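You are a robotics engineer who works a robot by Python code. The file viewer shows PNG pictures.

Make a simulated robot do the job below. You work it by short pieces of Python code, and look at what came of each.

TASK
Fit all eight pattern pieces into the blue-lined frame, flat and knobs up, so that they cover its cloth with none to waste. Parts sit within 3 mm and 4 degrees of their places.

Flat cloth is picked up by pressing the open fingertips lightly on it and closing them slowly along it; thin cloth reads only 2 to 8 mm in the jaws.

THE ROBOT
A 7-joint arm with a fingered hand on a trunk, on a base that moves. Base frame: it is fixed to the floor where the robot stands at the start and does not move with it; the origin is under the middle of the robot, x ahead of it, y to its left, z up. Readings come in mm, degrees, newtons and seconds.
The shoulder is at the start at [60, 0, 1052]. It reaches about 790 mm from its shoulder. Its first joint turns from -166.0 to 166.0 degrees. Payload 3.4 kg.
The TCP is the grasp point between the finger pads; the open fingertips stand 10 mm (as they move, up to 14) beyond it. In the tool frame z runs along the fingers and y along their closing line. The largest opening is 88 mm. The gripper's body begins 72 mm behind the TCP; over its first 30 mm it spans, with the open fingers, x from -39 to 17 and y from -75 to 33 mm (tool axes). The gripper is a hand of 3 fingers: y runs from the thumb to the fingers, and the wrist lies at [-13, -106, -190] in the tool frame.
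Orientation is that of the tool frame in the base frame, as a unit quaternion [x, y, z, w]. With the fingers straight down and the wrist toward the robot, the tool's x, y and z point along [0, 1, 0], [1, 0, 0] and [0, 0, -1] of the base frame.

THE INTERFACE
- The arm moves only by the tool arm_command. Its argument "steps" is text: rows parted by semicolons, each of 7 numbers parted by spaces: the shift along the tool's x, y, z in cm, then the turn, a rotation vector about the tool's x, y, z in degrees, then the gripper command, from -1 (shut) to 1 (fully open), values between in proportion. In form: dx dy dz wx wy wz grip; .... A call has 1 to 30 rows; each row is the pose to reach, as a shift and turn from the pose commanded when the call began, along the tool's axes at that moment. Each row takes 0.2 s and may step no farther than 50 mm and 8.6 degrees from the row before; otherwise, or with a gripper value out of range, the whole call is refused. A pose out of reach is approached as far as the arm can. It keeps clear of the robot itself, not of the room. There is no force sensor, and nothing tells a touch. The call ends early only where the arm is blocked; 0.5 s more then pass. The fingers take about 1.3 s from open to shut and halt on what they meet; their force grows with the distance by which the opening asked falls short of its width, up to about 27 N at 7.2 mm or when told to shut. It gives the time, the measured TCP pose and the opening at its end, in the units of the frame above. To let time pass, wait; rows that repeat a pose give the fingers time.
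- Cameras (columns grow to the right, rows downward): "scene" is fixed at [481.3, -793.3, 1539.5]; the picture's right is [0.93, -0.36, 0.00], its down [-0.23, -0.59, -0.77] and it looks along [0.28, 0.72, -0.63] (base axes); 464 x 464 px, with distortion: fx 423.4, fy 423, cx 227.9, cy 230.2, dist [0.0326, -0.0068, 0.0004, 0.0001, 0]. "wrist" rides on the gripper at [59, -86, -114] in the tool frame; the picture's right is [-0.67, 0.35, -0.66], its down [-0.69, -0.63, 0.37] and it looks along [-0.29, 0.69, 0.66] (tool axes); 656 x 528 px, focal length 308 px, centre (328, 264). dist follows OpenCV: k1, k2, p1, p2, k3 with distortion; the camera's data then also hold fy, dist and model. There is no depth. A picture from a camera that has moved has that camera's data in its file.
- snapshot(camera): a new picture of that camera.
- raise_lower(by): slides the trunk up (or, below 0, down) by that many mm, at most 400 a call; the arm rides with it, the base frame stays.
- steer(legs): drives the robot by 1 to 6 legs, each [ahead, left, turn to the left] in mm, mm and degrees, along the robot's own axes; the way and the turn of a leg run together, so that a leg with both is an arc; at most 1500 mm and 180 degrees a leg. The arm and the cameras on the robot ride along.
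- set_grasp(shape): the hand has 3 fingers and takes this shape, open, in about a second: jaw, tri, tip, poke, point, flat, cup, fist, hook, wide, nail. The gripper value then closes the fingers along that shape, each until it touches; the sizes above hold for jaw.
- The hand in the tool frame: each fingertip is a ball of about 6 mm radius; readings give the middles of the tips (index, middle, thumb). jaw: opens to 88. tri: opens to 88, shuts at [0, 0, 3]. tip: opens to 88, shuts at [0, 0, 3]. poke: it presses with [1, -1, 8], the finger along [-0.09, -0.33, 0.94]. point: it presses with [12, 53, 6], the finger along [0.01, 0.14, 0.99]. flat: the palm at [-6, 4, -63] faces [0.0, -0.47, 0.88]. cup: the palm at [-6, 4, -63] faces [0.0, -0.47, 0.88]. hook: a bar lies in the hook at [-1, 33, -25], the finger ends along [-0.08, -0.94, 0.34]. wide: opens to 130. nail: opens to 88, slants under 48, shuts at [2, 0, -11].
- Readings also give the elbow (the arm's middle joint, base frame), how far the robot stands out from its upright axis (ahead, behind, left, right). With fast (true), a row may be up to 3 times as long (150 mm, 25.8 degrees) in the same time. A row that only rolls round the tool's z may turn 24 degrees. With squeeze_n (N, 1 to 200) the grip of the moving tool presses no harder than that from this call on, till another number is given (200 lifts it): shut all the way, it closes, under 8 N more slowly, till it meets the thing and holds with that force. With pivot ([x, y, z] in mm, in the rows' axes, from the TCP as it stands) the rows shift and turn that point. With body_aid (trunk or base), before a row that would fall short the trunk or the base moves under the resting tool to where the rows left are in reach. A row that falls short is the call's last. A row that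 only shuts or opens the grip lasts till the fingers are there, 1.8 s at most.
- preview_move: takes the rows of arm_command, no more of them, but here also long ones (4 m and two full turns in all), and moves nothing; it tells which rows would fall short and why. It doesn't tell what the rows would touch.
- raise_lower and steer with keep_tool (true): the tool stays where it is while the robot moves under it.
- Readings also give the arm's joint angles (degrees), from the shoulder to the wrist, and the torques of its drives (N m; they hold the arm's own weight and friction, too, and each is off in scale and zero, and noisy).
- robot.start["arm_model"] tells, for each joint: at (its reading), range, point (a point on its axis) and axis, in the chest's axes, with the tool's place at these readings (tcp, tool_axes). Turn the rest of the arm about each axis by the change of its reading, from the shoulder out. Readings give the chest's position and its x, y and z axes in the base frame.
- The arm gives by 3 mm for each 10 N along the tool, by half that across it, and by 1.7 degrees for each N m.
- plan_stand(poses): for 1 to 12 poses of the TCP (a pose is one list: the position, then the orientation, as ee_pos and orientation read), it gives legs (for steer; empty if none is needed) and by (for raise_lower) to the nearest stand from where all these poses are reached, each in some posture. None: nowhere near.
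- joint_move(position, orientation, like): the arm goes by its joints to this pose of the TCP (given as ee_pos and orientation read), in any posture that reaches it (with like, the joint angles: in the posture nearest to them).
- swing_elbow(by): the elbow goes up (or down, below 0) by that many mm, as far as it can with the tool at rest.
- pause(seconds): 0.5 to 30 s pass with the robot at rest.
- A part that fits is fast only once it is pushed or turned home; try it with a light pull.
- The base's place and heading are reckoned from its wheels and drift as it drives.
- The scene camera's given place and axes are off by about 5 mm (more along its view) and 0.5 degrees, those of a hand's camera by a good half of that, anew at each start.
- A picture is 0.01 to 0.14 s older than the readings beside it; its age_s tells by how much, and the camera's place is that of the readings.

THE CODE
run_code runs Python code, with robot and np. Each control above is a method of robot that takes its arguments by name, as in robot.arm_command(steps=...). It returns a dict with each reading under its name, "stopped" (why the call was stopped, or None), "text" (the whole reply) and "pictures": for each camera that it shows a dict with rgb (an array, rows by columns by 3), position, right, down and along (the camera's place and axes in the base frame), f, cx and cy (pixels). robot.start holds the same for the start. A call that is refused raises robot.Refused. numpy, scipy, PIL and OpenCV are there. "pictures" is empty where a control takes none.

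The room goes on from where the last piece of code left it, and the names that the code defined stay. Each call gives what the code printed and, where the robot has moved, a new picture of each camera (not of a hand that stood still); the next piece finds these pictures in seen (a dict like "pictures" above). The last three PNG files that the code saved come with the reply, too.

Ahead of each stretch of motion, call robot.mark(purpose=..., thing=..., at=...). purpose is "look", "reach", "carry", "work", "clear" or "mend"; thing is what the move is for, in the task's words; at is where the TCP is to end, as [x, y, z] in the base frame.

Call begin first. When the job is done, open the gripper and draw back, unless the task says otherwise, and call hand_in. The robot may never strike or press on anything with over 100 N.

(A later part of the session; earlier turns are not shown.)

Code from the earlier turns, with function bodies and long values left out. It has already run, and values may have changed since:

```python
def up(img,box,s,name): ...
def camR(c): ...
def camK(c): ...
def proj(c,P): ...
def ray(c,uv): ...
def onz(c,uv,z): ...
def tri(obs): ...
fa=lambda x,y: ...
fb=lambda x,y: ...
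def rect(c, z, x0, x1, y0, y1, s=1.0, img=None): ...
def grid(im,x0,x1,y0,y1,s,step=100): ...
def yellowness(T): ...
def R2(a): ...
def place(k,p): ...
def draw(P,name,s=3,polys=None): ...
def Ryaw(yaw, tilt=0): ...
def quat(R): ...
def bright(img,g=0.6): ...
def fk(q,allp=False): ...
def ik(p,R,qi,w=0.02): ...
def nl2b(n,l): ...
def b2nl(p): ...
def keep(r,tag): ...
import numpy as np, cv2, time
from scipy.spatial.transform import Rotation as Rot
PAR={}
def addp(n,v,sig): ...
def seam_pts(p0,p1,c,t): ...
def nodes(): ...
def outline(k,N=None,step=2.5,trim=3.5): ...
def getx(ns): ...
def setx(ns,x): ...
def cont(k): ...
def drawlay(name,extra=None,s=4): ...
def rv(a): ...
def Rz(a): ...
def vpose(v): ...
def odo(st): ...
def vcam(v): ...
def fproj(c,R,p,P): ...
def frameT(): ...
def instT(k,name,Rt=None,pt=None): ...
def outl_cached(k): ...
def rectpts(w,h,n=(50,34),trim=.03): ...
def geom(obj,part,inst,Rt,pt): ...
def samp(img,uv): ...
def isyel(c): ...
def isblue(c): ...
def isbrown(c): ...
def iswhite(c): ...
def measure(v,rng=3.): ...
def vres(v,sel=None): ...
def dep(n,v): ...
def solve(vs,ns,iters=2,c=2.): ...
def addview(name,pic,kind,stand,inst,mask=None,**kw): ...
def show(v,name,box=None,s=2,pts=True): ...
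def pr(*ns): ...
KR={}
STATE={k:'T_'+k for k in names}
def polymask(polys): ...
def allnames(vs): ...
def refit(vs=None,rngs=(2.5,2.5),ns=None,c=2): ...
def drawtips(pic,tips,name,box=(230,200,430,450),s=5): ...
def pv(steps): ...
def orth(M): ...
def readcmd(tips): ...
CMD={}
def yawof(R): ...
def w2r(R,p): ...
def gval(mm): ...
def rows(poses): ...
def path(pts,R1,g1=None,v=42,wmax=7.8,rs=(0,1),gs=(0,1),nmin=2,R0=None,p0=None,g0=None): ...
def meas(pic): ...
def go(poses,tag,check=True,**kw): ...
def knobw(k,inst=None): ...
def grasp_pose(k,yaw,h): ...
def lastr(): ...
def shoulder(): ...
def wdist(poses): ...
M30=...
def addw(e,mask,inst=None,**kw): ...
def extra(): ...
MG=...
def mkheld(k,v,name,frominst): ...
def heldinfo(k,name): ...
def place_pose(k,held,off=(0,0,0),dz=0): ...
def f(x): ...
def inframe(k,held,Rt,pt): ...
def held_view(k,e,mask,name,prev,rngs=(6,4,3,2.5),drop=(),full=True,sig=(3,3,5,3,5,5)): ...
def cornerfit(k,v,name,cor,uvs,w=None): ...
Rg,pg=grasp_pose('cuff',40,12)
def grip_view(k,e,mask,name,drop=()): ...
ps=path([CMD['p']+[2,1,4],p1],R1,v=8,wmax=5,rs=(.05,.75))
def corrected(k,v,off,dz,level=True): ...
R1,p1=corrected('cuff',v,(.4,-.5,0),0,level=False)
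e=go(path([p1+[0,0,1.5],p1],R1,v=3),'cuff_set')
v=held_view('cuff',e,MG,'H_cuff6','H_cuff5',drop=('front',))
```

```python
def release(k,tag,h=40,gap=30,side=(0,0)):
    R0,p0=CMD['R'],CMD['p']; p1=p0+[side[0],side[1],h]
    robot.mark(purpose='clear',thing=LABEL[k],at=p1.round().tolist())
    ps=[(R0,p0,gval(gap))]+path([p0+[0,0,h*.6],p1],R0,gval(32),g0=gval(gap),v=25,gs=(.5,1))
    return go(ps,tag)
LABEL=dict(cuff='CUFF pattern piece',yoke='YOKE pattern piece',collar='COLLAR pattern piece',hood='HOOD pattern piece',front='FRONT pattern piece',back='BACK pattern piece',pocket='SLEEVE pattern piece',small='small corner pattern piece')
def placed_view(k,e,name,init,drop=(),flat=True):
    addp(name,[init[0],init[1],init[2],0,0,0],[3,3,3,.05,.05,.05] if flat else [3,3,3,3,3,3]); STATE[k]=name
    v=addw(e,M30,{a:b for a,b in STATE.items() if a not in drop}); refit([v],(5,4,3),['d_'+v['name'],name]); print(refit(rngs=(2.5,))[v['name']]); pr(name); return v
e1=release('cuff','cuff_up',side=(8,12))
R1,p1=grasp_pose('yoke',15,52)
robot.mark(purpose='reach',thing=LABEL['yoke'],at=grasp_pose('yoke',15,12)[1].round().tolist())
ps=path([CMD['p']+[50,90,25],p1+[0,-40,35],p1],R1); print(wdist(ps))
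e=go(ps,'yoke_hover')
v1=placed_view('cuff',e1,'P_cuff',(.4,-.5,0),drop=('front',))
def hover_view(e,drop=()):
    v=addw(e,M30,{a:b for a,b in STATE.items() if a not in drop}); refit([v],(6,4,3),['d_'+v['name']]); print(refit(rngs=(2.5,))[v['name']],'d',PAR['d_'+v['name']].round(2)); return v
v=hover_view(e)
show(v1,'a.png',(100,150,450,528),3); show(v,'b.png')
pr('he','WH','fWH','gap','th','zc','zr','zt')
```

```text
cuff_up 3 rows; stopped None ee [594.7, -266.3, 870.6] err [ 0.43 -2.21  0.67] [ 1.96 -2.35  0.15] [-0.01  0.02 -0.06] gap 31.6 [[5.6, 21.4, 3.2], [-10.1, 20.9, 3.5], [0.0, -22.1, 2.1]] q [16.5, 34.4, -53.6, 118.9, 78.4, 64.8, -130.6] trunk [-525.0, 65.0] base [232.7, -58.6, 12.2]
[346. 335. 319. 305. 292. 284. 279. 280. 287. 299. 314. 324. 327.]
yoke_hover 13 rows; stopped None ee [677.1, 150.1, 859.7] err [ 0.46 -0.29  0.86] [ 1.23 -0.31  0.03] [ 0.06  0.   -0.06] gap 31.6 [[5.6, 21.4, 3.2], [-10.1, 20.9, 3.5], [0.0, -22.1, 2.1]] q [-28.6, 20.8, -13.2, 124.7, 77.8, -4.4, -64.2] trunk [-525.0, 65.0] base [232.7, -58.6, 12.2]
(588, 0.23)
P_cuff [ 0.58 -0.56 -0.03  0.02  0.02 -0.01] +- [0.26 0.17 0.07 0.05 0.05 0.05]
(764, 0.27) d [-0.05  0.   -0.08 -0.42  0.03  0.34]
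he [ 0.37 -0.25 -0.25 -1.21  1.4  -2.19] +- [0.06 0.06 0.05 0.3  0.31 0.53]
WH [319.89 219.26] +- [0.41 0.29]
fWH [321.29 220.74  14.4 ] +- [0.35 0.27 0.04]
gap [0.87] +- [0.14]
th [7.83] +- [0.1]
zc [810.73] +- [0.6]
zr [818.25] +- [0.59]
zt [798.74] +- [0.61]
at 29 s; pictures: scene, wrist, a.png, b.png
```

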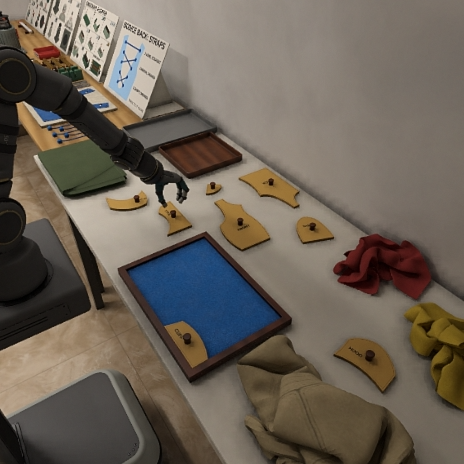

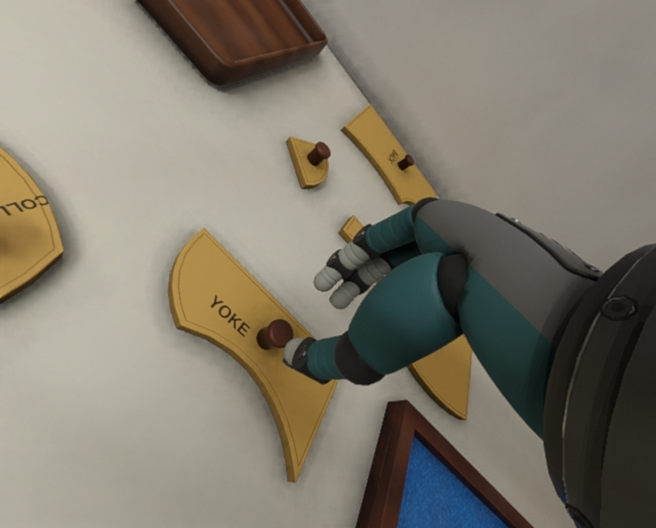

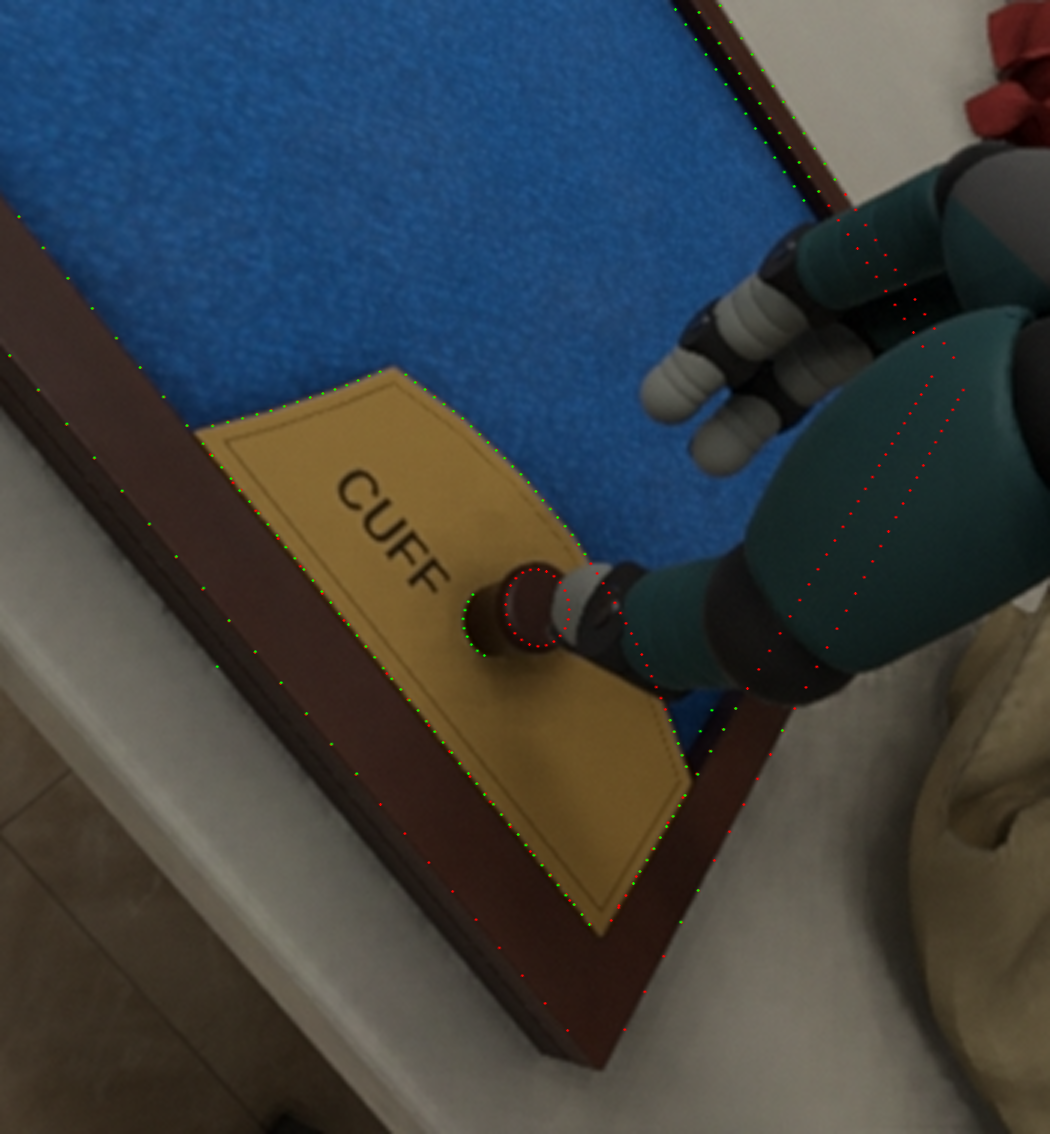

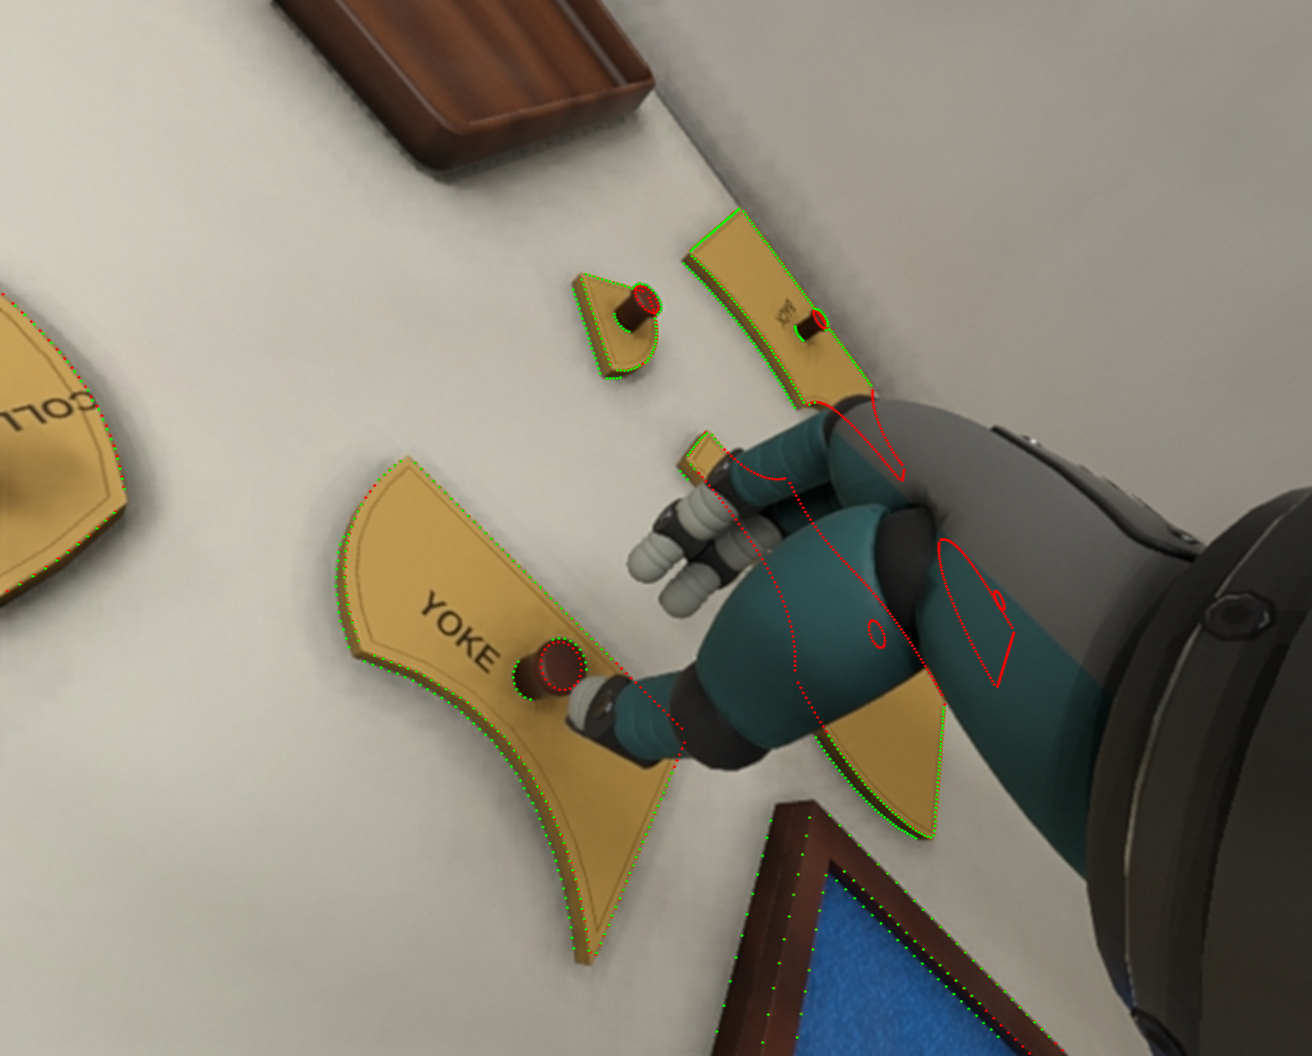

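```python
KOFF=np.array([-1.0,1.0,0.])
def cmd_err(v):
    Rm,pm=w2r(*vpose(v)[2:]); c=v['e']['cmd']; return Rm@c['R'].T,pm-c['p']
def grip(k,v,yaw,tag,h=11.5,ask=8.5,sq=9):
    Rg,pg=grasp_pose(k,yaw,h); D,d=cmd_err(v); Rg=D.T@Rg; pg=pg-d
    return go(path([pg+[0,0,20],pg],Rg,v=20)+[(Rg,pg,gval(ask))],tag,squeeze_n=sq)
e=grip('yoke',v,15,'yoke_grip')
v=grip_view('yoke',e,MG,'H_yoke')
show(v,'a.png',(130,150,480,528),3)
```

```text
yoke_grip 4 rows; stopped None ee [678.2, 149.5, 817.8] err [ 2.09 -0.18 -0.12] [ 2.33  0.5  -0.71] [ 0.03 -0.04 -0.16] gap 13.9 [[4.6, 10.9, 2.4], [-9.1, 11.4, 2.9], [0.4, -10.0, 0.7]] q [-9.1, 28.1, 7.3, 124.0, 50.5, -13.5, -41.5] trunk [-525.0, 65.0] base [232.7, -58.6, 12.2]
(765, 0.29)
H_yoke knob base in tool [-1.65  2.85 10.43] th,tilt [177.05   0.41  -0.05] sd [0.31 0.37 0.14 0.49 0.19 0.17]
at 31 s; pictures: scene, wrist, a.png
```

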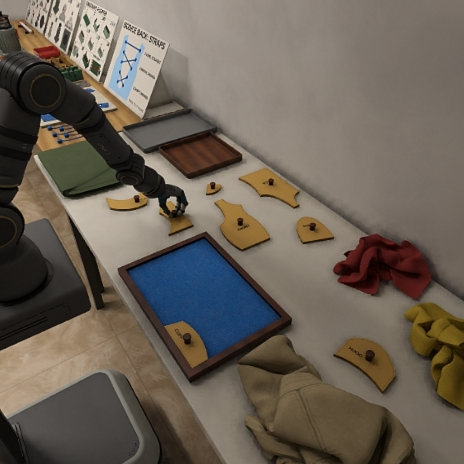

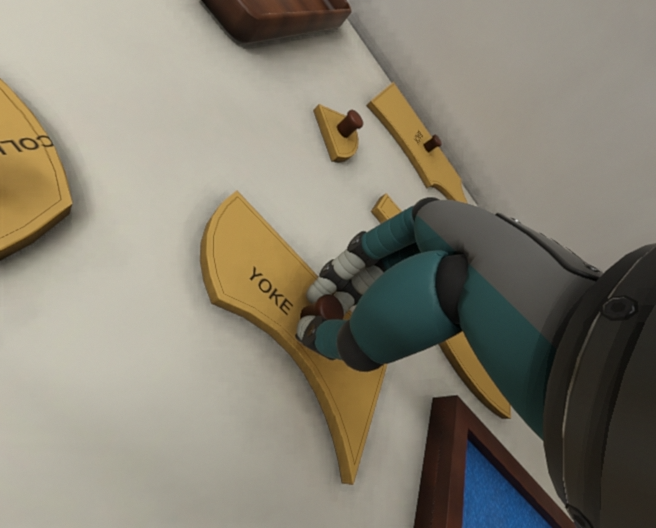

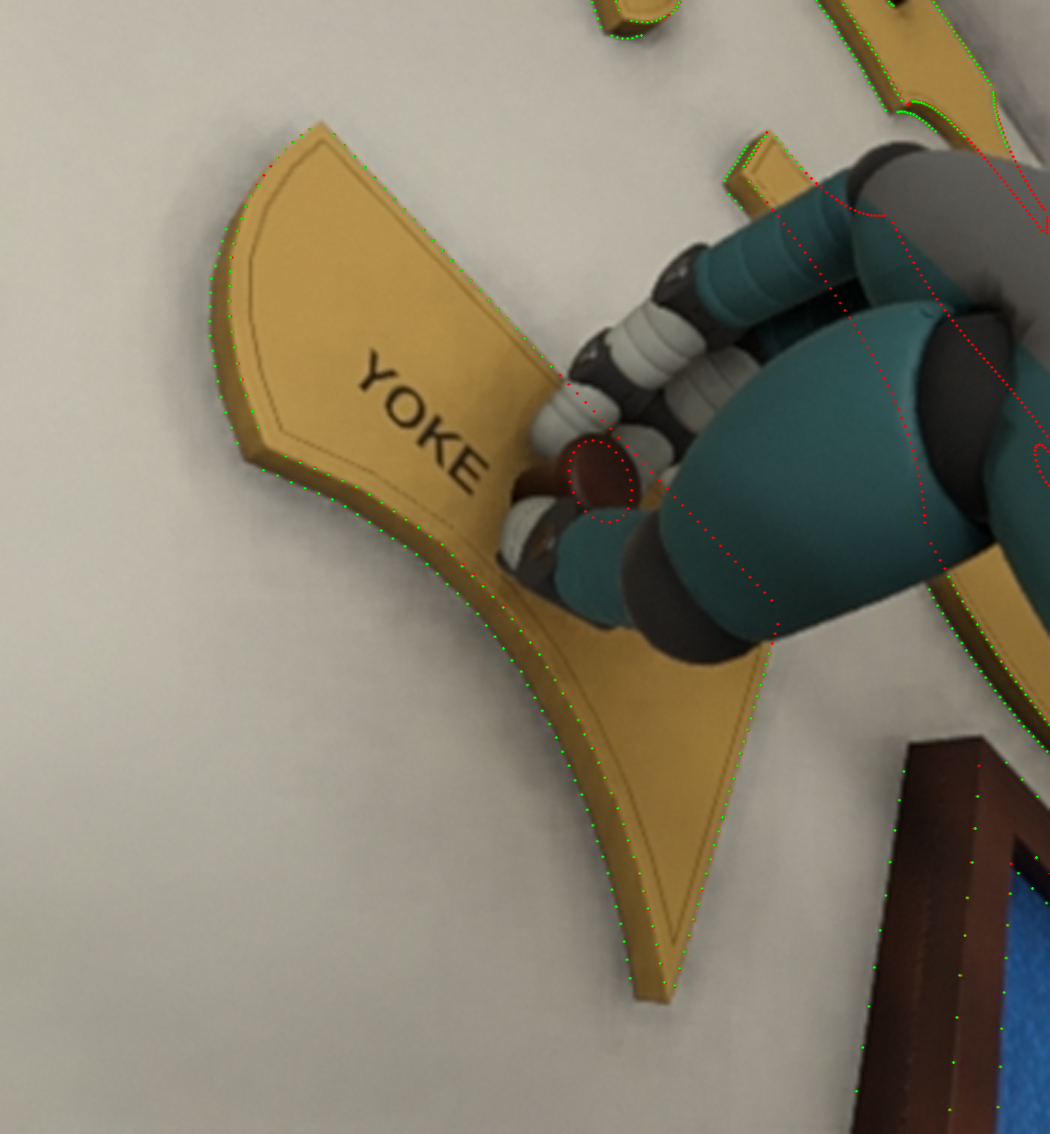

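```python
def carry(k,off,dz,via,tag,rs=(.12,.85),lift=50,app=40,err=(1.2,-1,0),**kw):
    R1,p1=place_pose(k,STATE[k],off,dz); p1=p1-np.array(err); p0=CMD['p']
    ps=path([p0+[0,0,lift]]+list(via)+[p1+[0,0,app],p1],R1,rs=rs,**kw); print(wdist(ps),yawof(R1))
    robot.mark(purpose='carry',thing=LABEL[k],at=place_pose(k,STATE[k])[1].round().tolist())
    return go(ps,tag)
e=carry('yoke',(-2,-2,0),13,[[715,-40,890]],'yoke_over')
v=held_view('yoke',e,MG,'H_yoke2','H_yoke',drop=('front',))
show(v,'a.png',(130,150,480,528),3)
```

```text
[328. 324. 316. 313. 314. 321. 333. 349. 369. 392. 414. 425. 426.] 15.214962358386906
yoke_over 13 rows; stopped None ee [749.6, -233.7, 843.3] err [-0.16 -0.66  1.17] [ 0.15 -0.54  0.24] [-0.12 -0.1  -0.23] gap 10.5 [[4.8, 10.1, 3.4], [-10.3, 9.7, 3.7], [-0.5, -9.1, 2.1]] q [64.7, 41.3, 25.3, 98.4, 34.2, 21.9, -81.4] trunk [-525.0, 65.0] base [232.7, -58.6, 12.2]
(596, 0.31)
H_yoke2 knob base in tool [-1.95  2.11 10.59] th,tilt [174.51   2.74   0.2 ] sd [0.3  0.36 0.13 0.48 0.17 0.16]
in frame (array([-1.24, -3.8 , -2.74, 13.37, -2.21, -0.54]), np.float64(11.5)) d [ 0.01 -0.02  0.04  0.49 -0.86 -0.03]
at 35 s; pictures: scene, wrist, a.png
```

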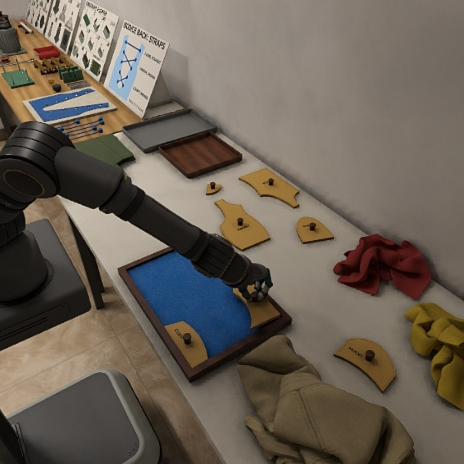

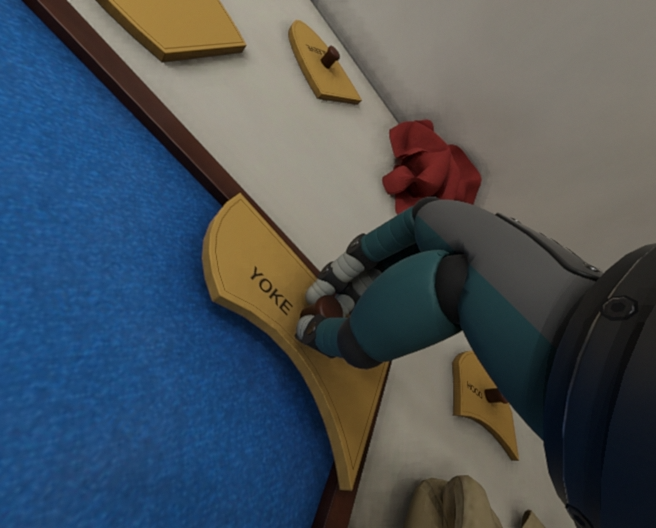

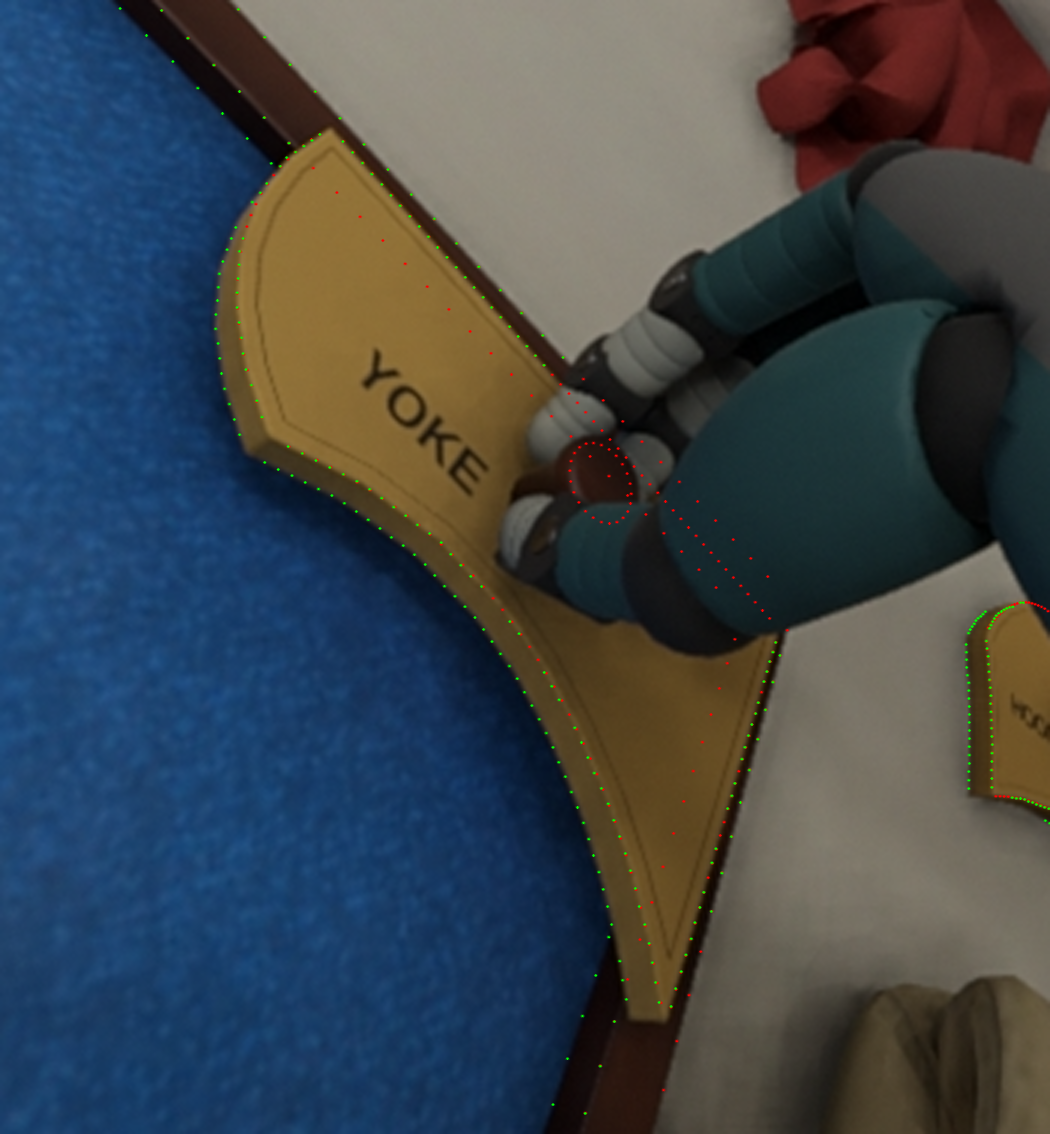

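```python
R1,p1=corrected('yoke',v,(-1.8,-1.8,0),2.5); print(p1-CMD['p'])
e=go(path([p1+[0,0,10],p1],R1,v=6,rs=(0,.4)),'yoke_low')
v=held_view('yoke',e,MG,'H_yoke3','H_yoke2',drop=('front',))
show(v,'a.png',(130,150,480,528),3)
```

```text
[  0.94461248   0.71657986 -10.73536394]
yoke_low 2 rows; stopped None ee [751.3, -231.9, 832.4] err [0.59 0.42 1.  ] [ 0.88 -1.51 -0.22] [ 0.06 -0.1  -0.23] gap 10.9 [[4.8, 10.1, 3.4], [-9.5, 11.1, 3.6], [-0.5, -9.1, 2.1]] q [68.8, 45.2, 29.3, 97.6, 35.1, 21.9, -87.6] trunk [-525.0, 65.0] base [232.7, -58.6, 12.2]
(630, 0.29)
H_yoke3 knob base in tool [-1.75  2.06 10.6 ] th,tilt [175.74   1.53   0.53] sd [0.3  0.35 0.13 0.47 0.17 0.16]
in frame (array([-2.14, -1.13,  1.18,  1.59,  1.22, -0.01]), np.float64(0.6)) d [ 0.06  0.04 -0.01  0.17  0.35 -0.36]
at 36 s; pictures: scene, wrist, a.png
```

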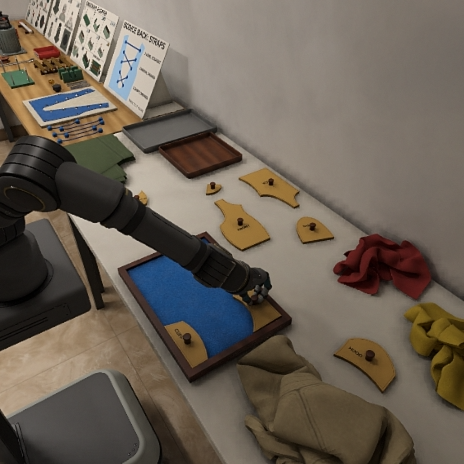

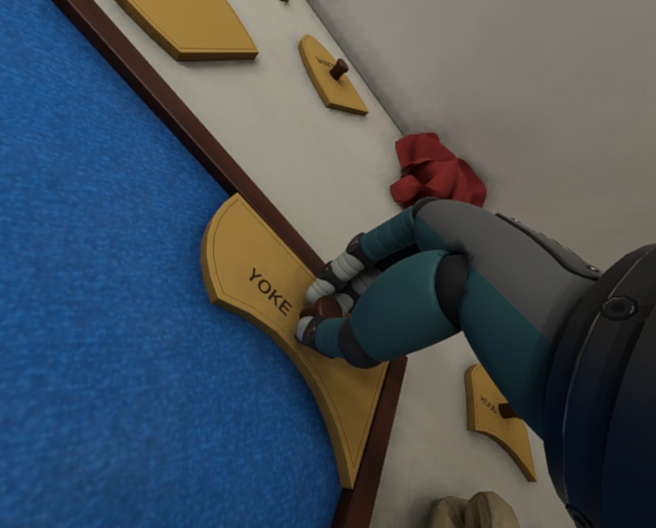

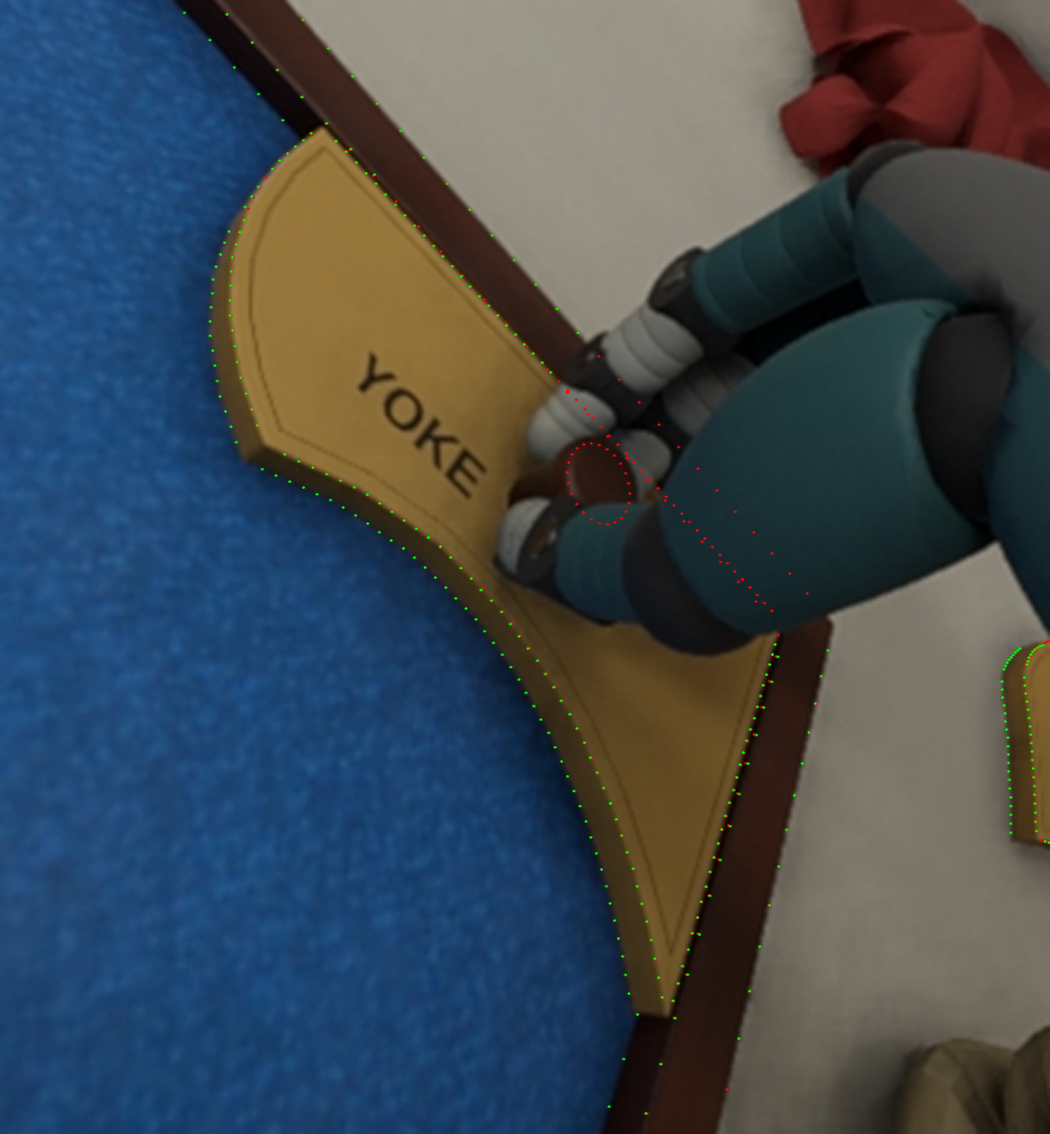

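```python
R1,p1=corrected('yoke',v,(.6,.6,0),0); print(p1-CMD['p'])
e=go(path([p1+[0,0,1],p1],R1,v=3),'yoke_set')
v=held_view('yoke',e,MG,'H_yoke4','H_yoke3',drop=('front',))
show(v,'a.png',(130,150,480,528),3)
```

```text
[ 2.71406355 -2.2269238  -1.60223334]
yoke_set 2 rows; stopped None ee [753.9, -234.1, 830.4] err [0.48 0.45 0.6 ] [1.31 0.25 0.59] [ 0.32  0.03 -0.23] gap 9.9 [[4.8, 10.1, 3.4], [-9.2, 9.2, 2.6], [-0.2, -10.1, 2.3]] q [66.1, 44.9, 26.9, 96.4, 34.4, 22.3, -84.4] trunk [-525.0, 65.0] base [232.7, -58.6, 12.2]
(618, 0.29)
H_yoke4 knob base in tool [-2.06  1.75 10.77] th,tilt [175.75   1.31   0.45] sd [0.29 0.35 0.13 0.46 0.17 0.15]
in frame (array([-0.62,  0.29,  0.12,  0.76,  0.2 ,  0.25]), np.float64(0.4)) d [-0.06 -0.05  0.09 -0.57  0.06 -0.19]
at 37 s; pictures: scene, wrist, a.png
```

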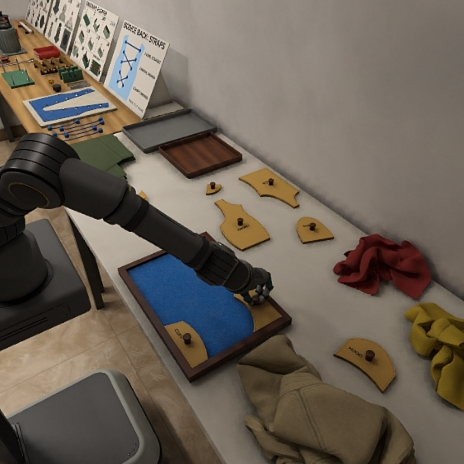

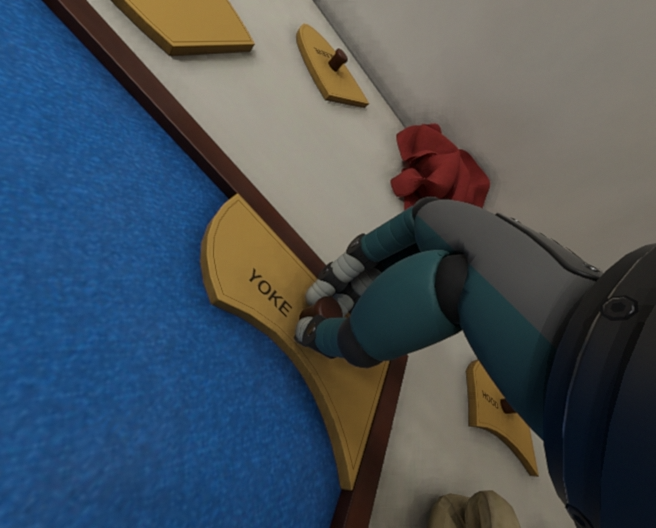

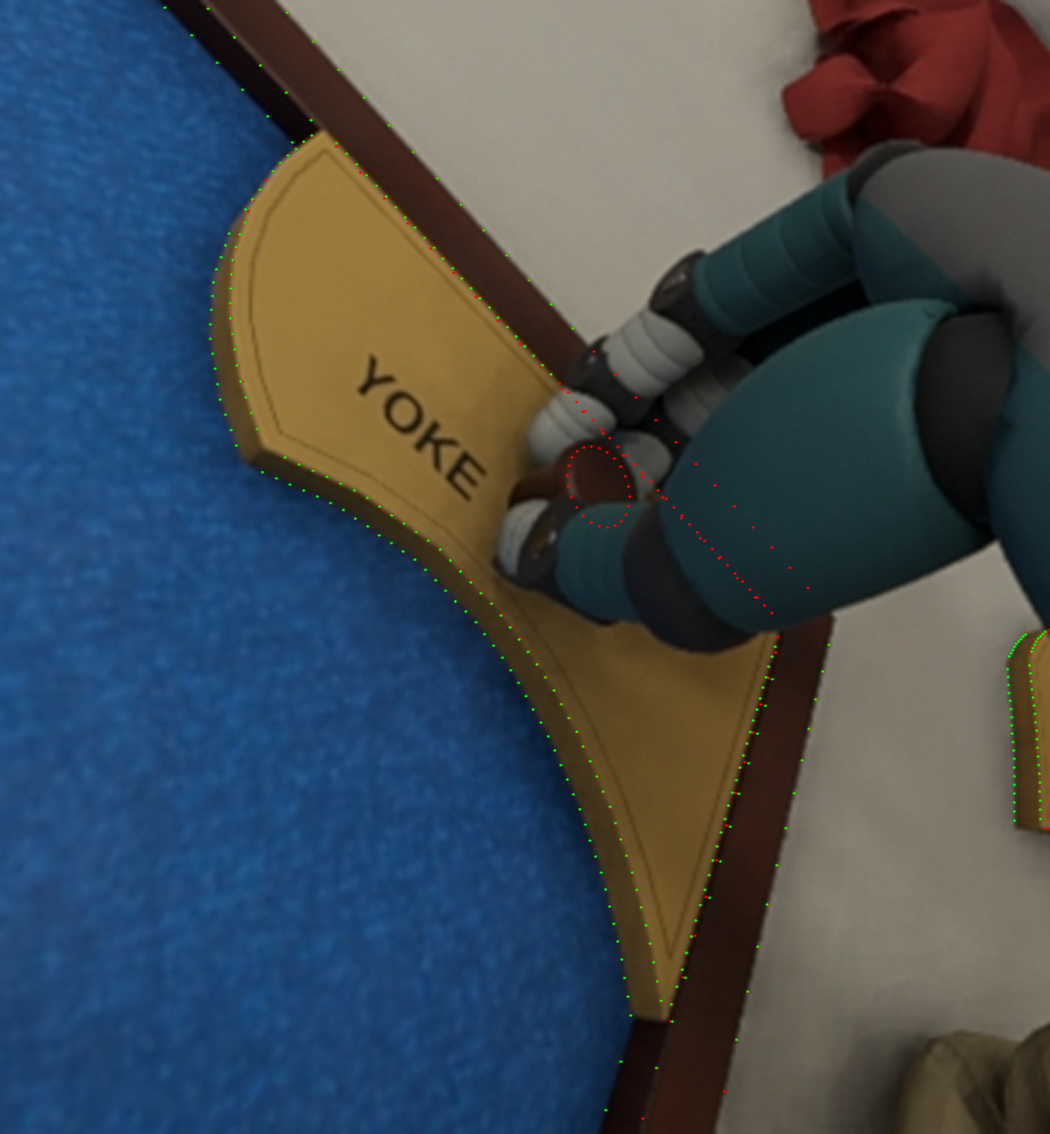

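```python
R1,p1=corrected('yoke',v,(1.0,.8,0),0,level=False); print(p1-CMD['p'])
e=go([(R1,p1,CMD['g'])],'yoke_set2')
v=held_view('yoke',e,MG,'H_yoke5','H_yoke4',drop=('front',),full=False)
```

```text
[ 0.86103016 -1.4891138  -0.76024425]
yoke_set2 1 rows; stopped None ee [754.2, -235.0, 829.7] err [-0.08  1.04  0.66] [0.44 1.11 0.39] [ 0.24  0.08 -0.09] gap 10.9 [[4.8, 10.1, 3.4], [-9.2, 9.2, 2.6], [-0.2, -10.1, 2.3]] q [66.2, 45.2, 26.8, 96.0, 34.3, 22.5, -84.5] trunk [-525.0, 65.0] base [232.7, -58.6, 12.2]
H_yoke5 knob base in tool [-1.6   1.64 10.38] th,tilt [175.78   1.29   0.43] sd [0.06 0.1  0.09 0.11 0.15 0.14]
in frame (array([0.54, 0.33, 0.15, 0.69, 0.26, 0.26]), np.float64(0.3)) d [ 0.01 -0.15  0.09 -0.05 -0.83  0.31]
at 38 s; pictures: scene, wrist
```

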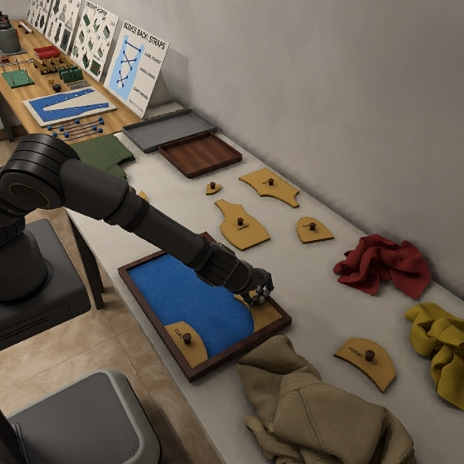

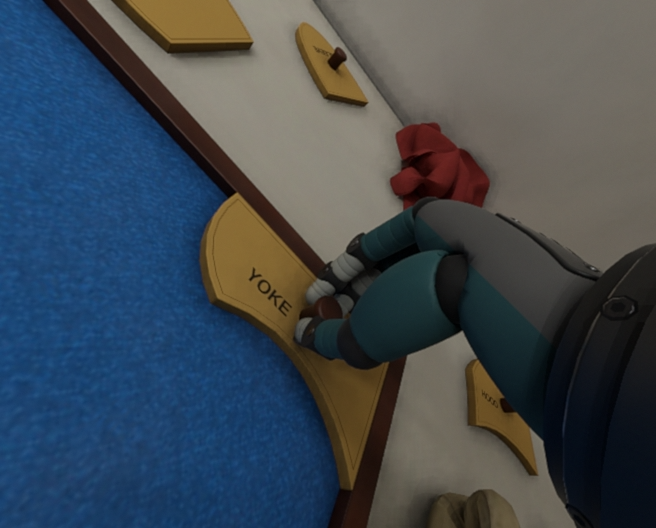

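```python
def reach(k,yaw,via,tag,h=52,app=(0,0,35),err=(1,0,0),**kw):
    R1,p1=grasp_pose(k,yaw,h); p1=p1-np.array(err)
    ps=path(list(via)+[p1+np.array(app),p1],R1,gval(32),**kw); print(wdist(ps))
    robot.mark(purpose='reach',thing=LABEL[k],at=grasp_pose(k,yaw,11.5)[1].round().tolist())
    return go(ps,tag)
e1=release('yoke','yoke_up',side=(-5,14))
e=reach('collar',-45,[CMD['p']+[-25,100,25]],'collar_hover',app=(20,-45,35))
v1=placed_view('yoke',e1,'P_yoke',(.5,.3,0),drop=('front',))
v=hover_view(e)
show(v1,'a.png',(100,150,450,528),3); show(v,'b.png')
pr('he','WH','fWH','gap','th','zc','zr','zt')
```

```text
yoke_up 3 rows; stopped None ee [749.5, -221.1, 870.6] err [0.22 0.94 1.56] [ 1.3  -0.39  0.07] [ 0.2 -0.  -0.1] gap 29.3 [[5.4, 21.5, 3.5], [-8.5, 22.4, 3.0], [-0.7, -22.0, 3.5]] q [65.5, 37.2, 26.7, 99.9, 34.5, 25.0, -80.3] trunk [-525.0, 65.0] base [232.7, -58.6, 12.2]
[414. 392. 362. 335. 313. 299. 294. 298. 310. 329. 354. 383. 412. 431. 437.]
collar_hover 15 rows; stopped None ee [598.8, 261.3, 857.7] err [ 1.23 -0.3  -0.89] [ 0.56 -1.37 -1.36] [-0.06  0.3   0.03] gap 29.3 [[5.4, 21.5, 3.5], [-8.5, 22.4, 3.0], [-0.7, -22.0, 3.5]] q [-98.1, 77.3, -79.5, 95.6, 42.2, 64.3, 73.7] trunk [-525.0, 65.0] base [232.7, -58.6, 12.2]
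(732, 0.29)
P_yoke [ 0.78  0.9  -0.01  0.03  0.03  0.01] +- [0.17 0.14 0.08 0.05 0.05 0.05]
(1146, 0.29) d [-0.03 -0.07 -0.01  0.04  1.26  0.03]
he [ 0.34 -0.26 -0.26 -1.19  1.6  -2.47] +- [0.05 0.05 0.04 0.28 0.26 0.43]
WH [319.69 219.1 ] +- [0.3 0.2]
fWH [320.89 220.45  14.39] +- [0.25 0.19 0.04]
gap [1.05] +- [0.08]
th [7.78] +- [0.07]
zc [811.19] +- [0.5]
zr [818.76] +- [0.49]
zt [799.21] +- [0.5]
at 45 s; pictures: scene, wrist, a.png, b.png
```

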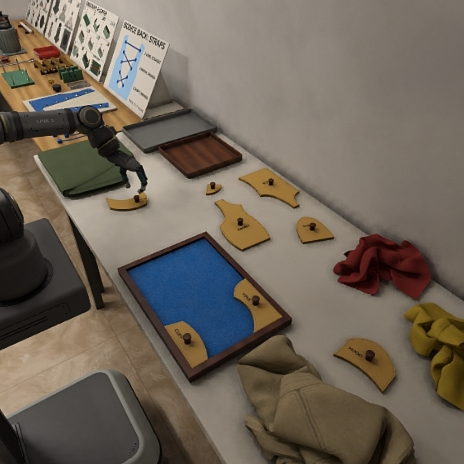

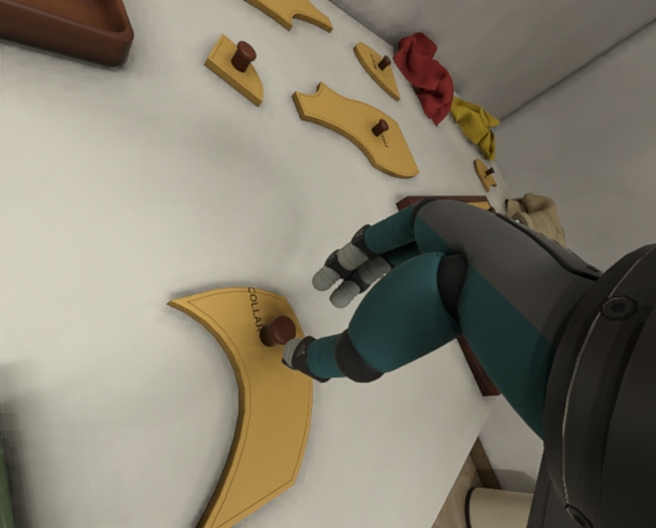

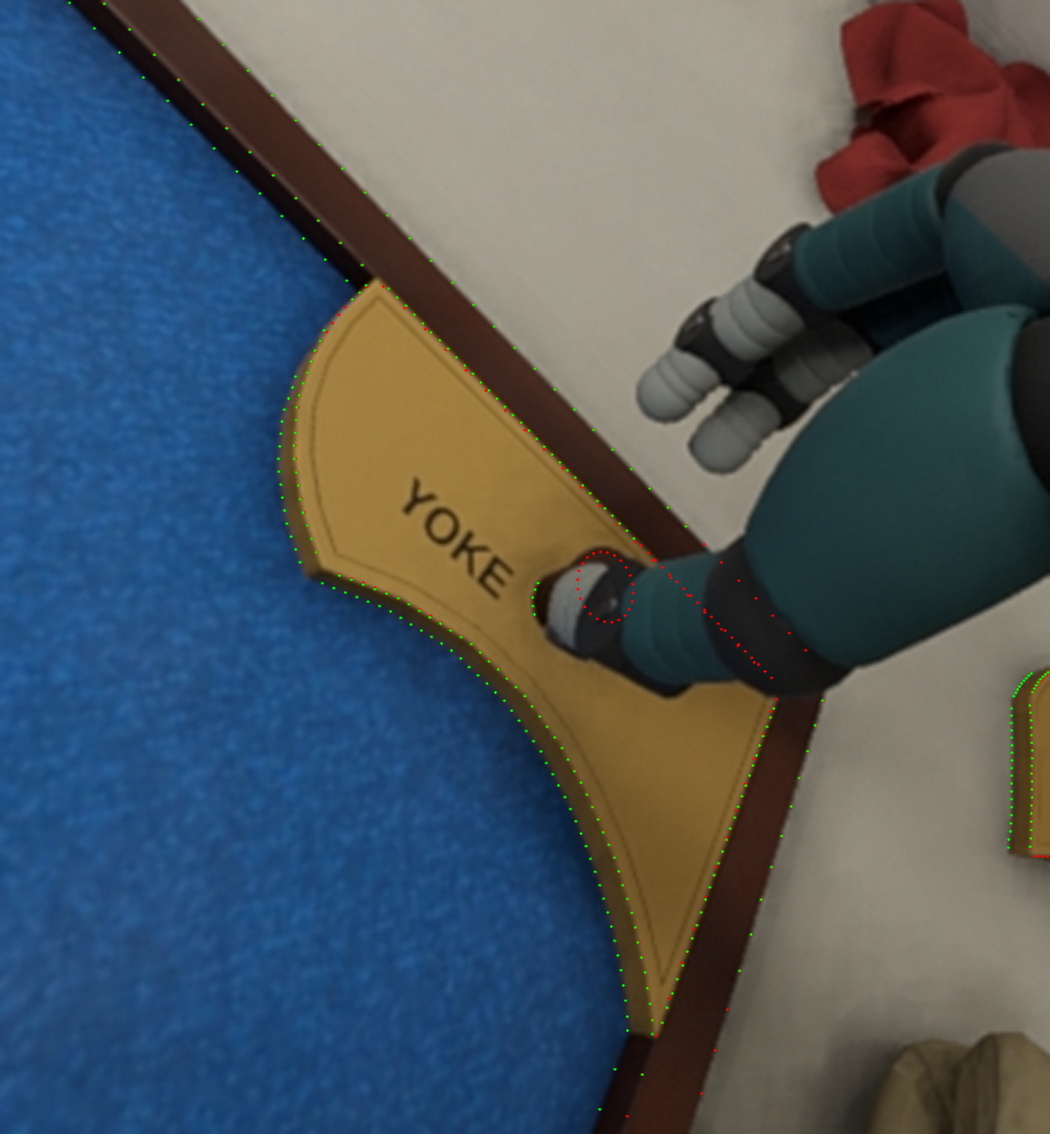

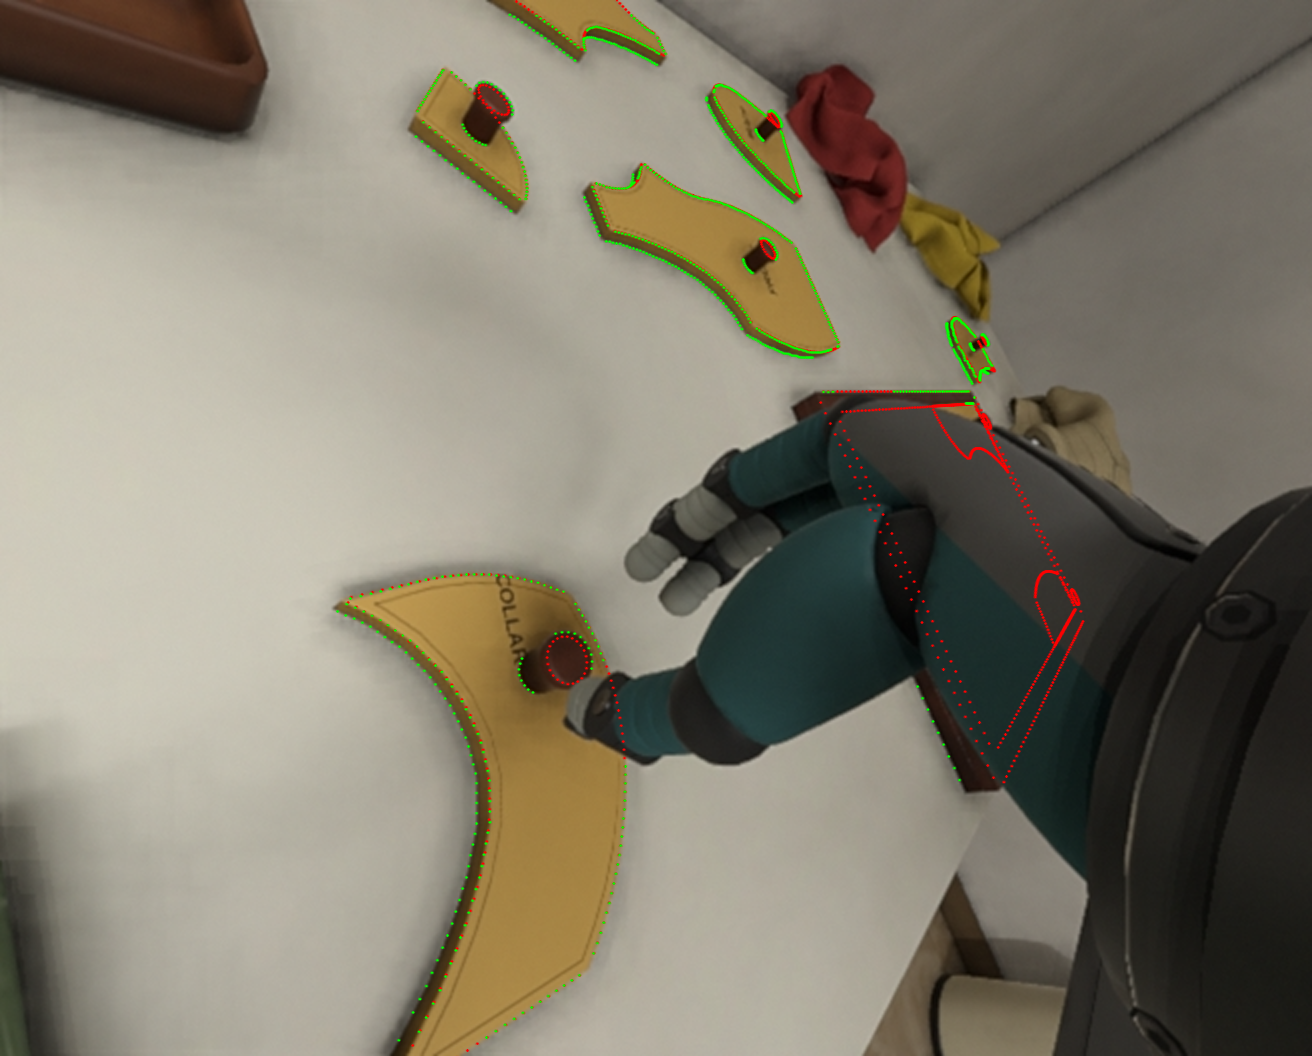

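```python
KOFF=np.array([-1.6,1.8,0.])
e=grip('collar',v,-45,'collar_grip'); print(e['r']['elbow'])
v=grip_view('collar',e,MG,'H_collar',drop=('hood','yoke','cuff'))
show(v,'a.png',(130,150,480,528),3)
```

```text
collar_grip 3 rows; stopped None ee [598.2, 260.9, 820.3] err [ 0.9  -1.15  0.36] [-0.14 -1.54  0.8 ] [ 0.03 -0.24  0.1 ] gap 8.1 [[4.8, 10.1, 2.4], [-8.6, 10.6, 4.3], [-1.2, -12.2, 3.2]] q [-97.7, 81.9, -76.4, 95.5, 46.1, 61.1, 75.3] trunk [-525.0, 65.0] base [232.7, -58.6, 12.2]
[233.4, 206.6, 1081.2]
(827, 0.28)
H_collar knob base in tool [-1.97  0.42 13.  ] th,tilt [137.56   0.1    0.56] sd [0.28 0.3  0.17 0.46 0.25 0.24]
at 47 s; pictures: scene, wrist, a.png
```

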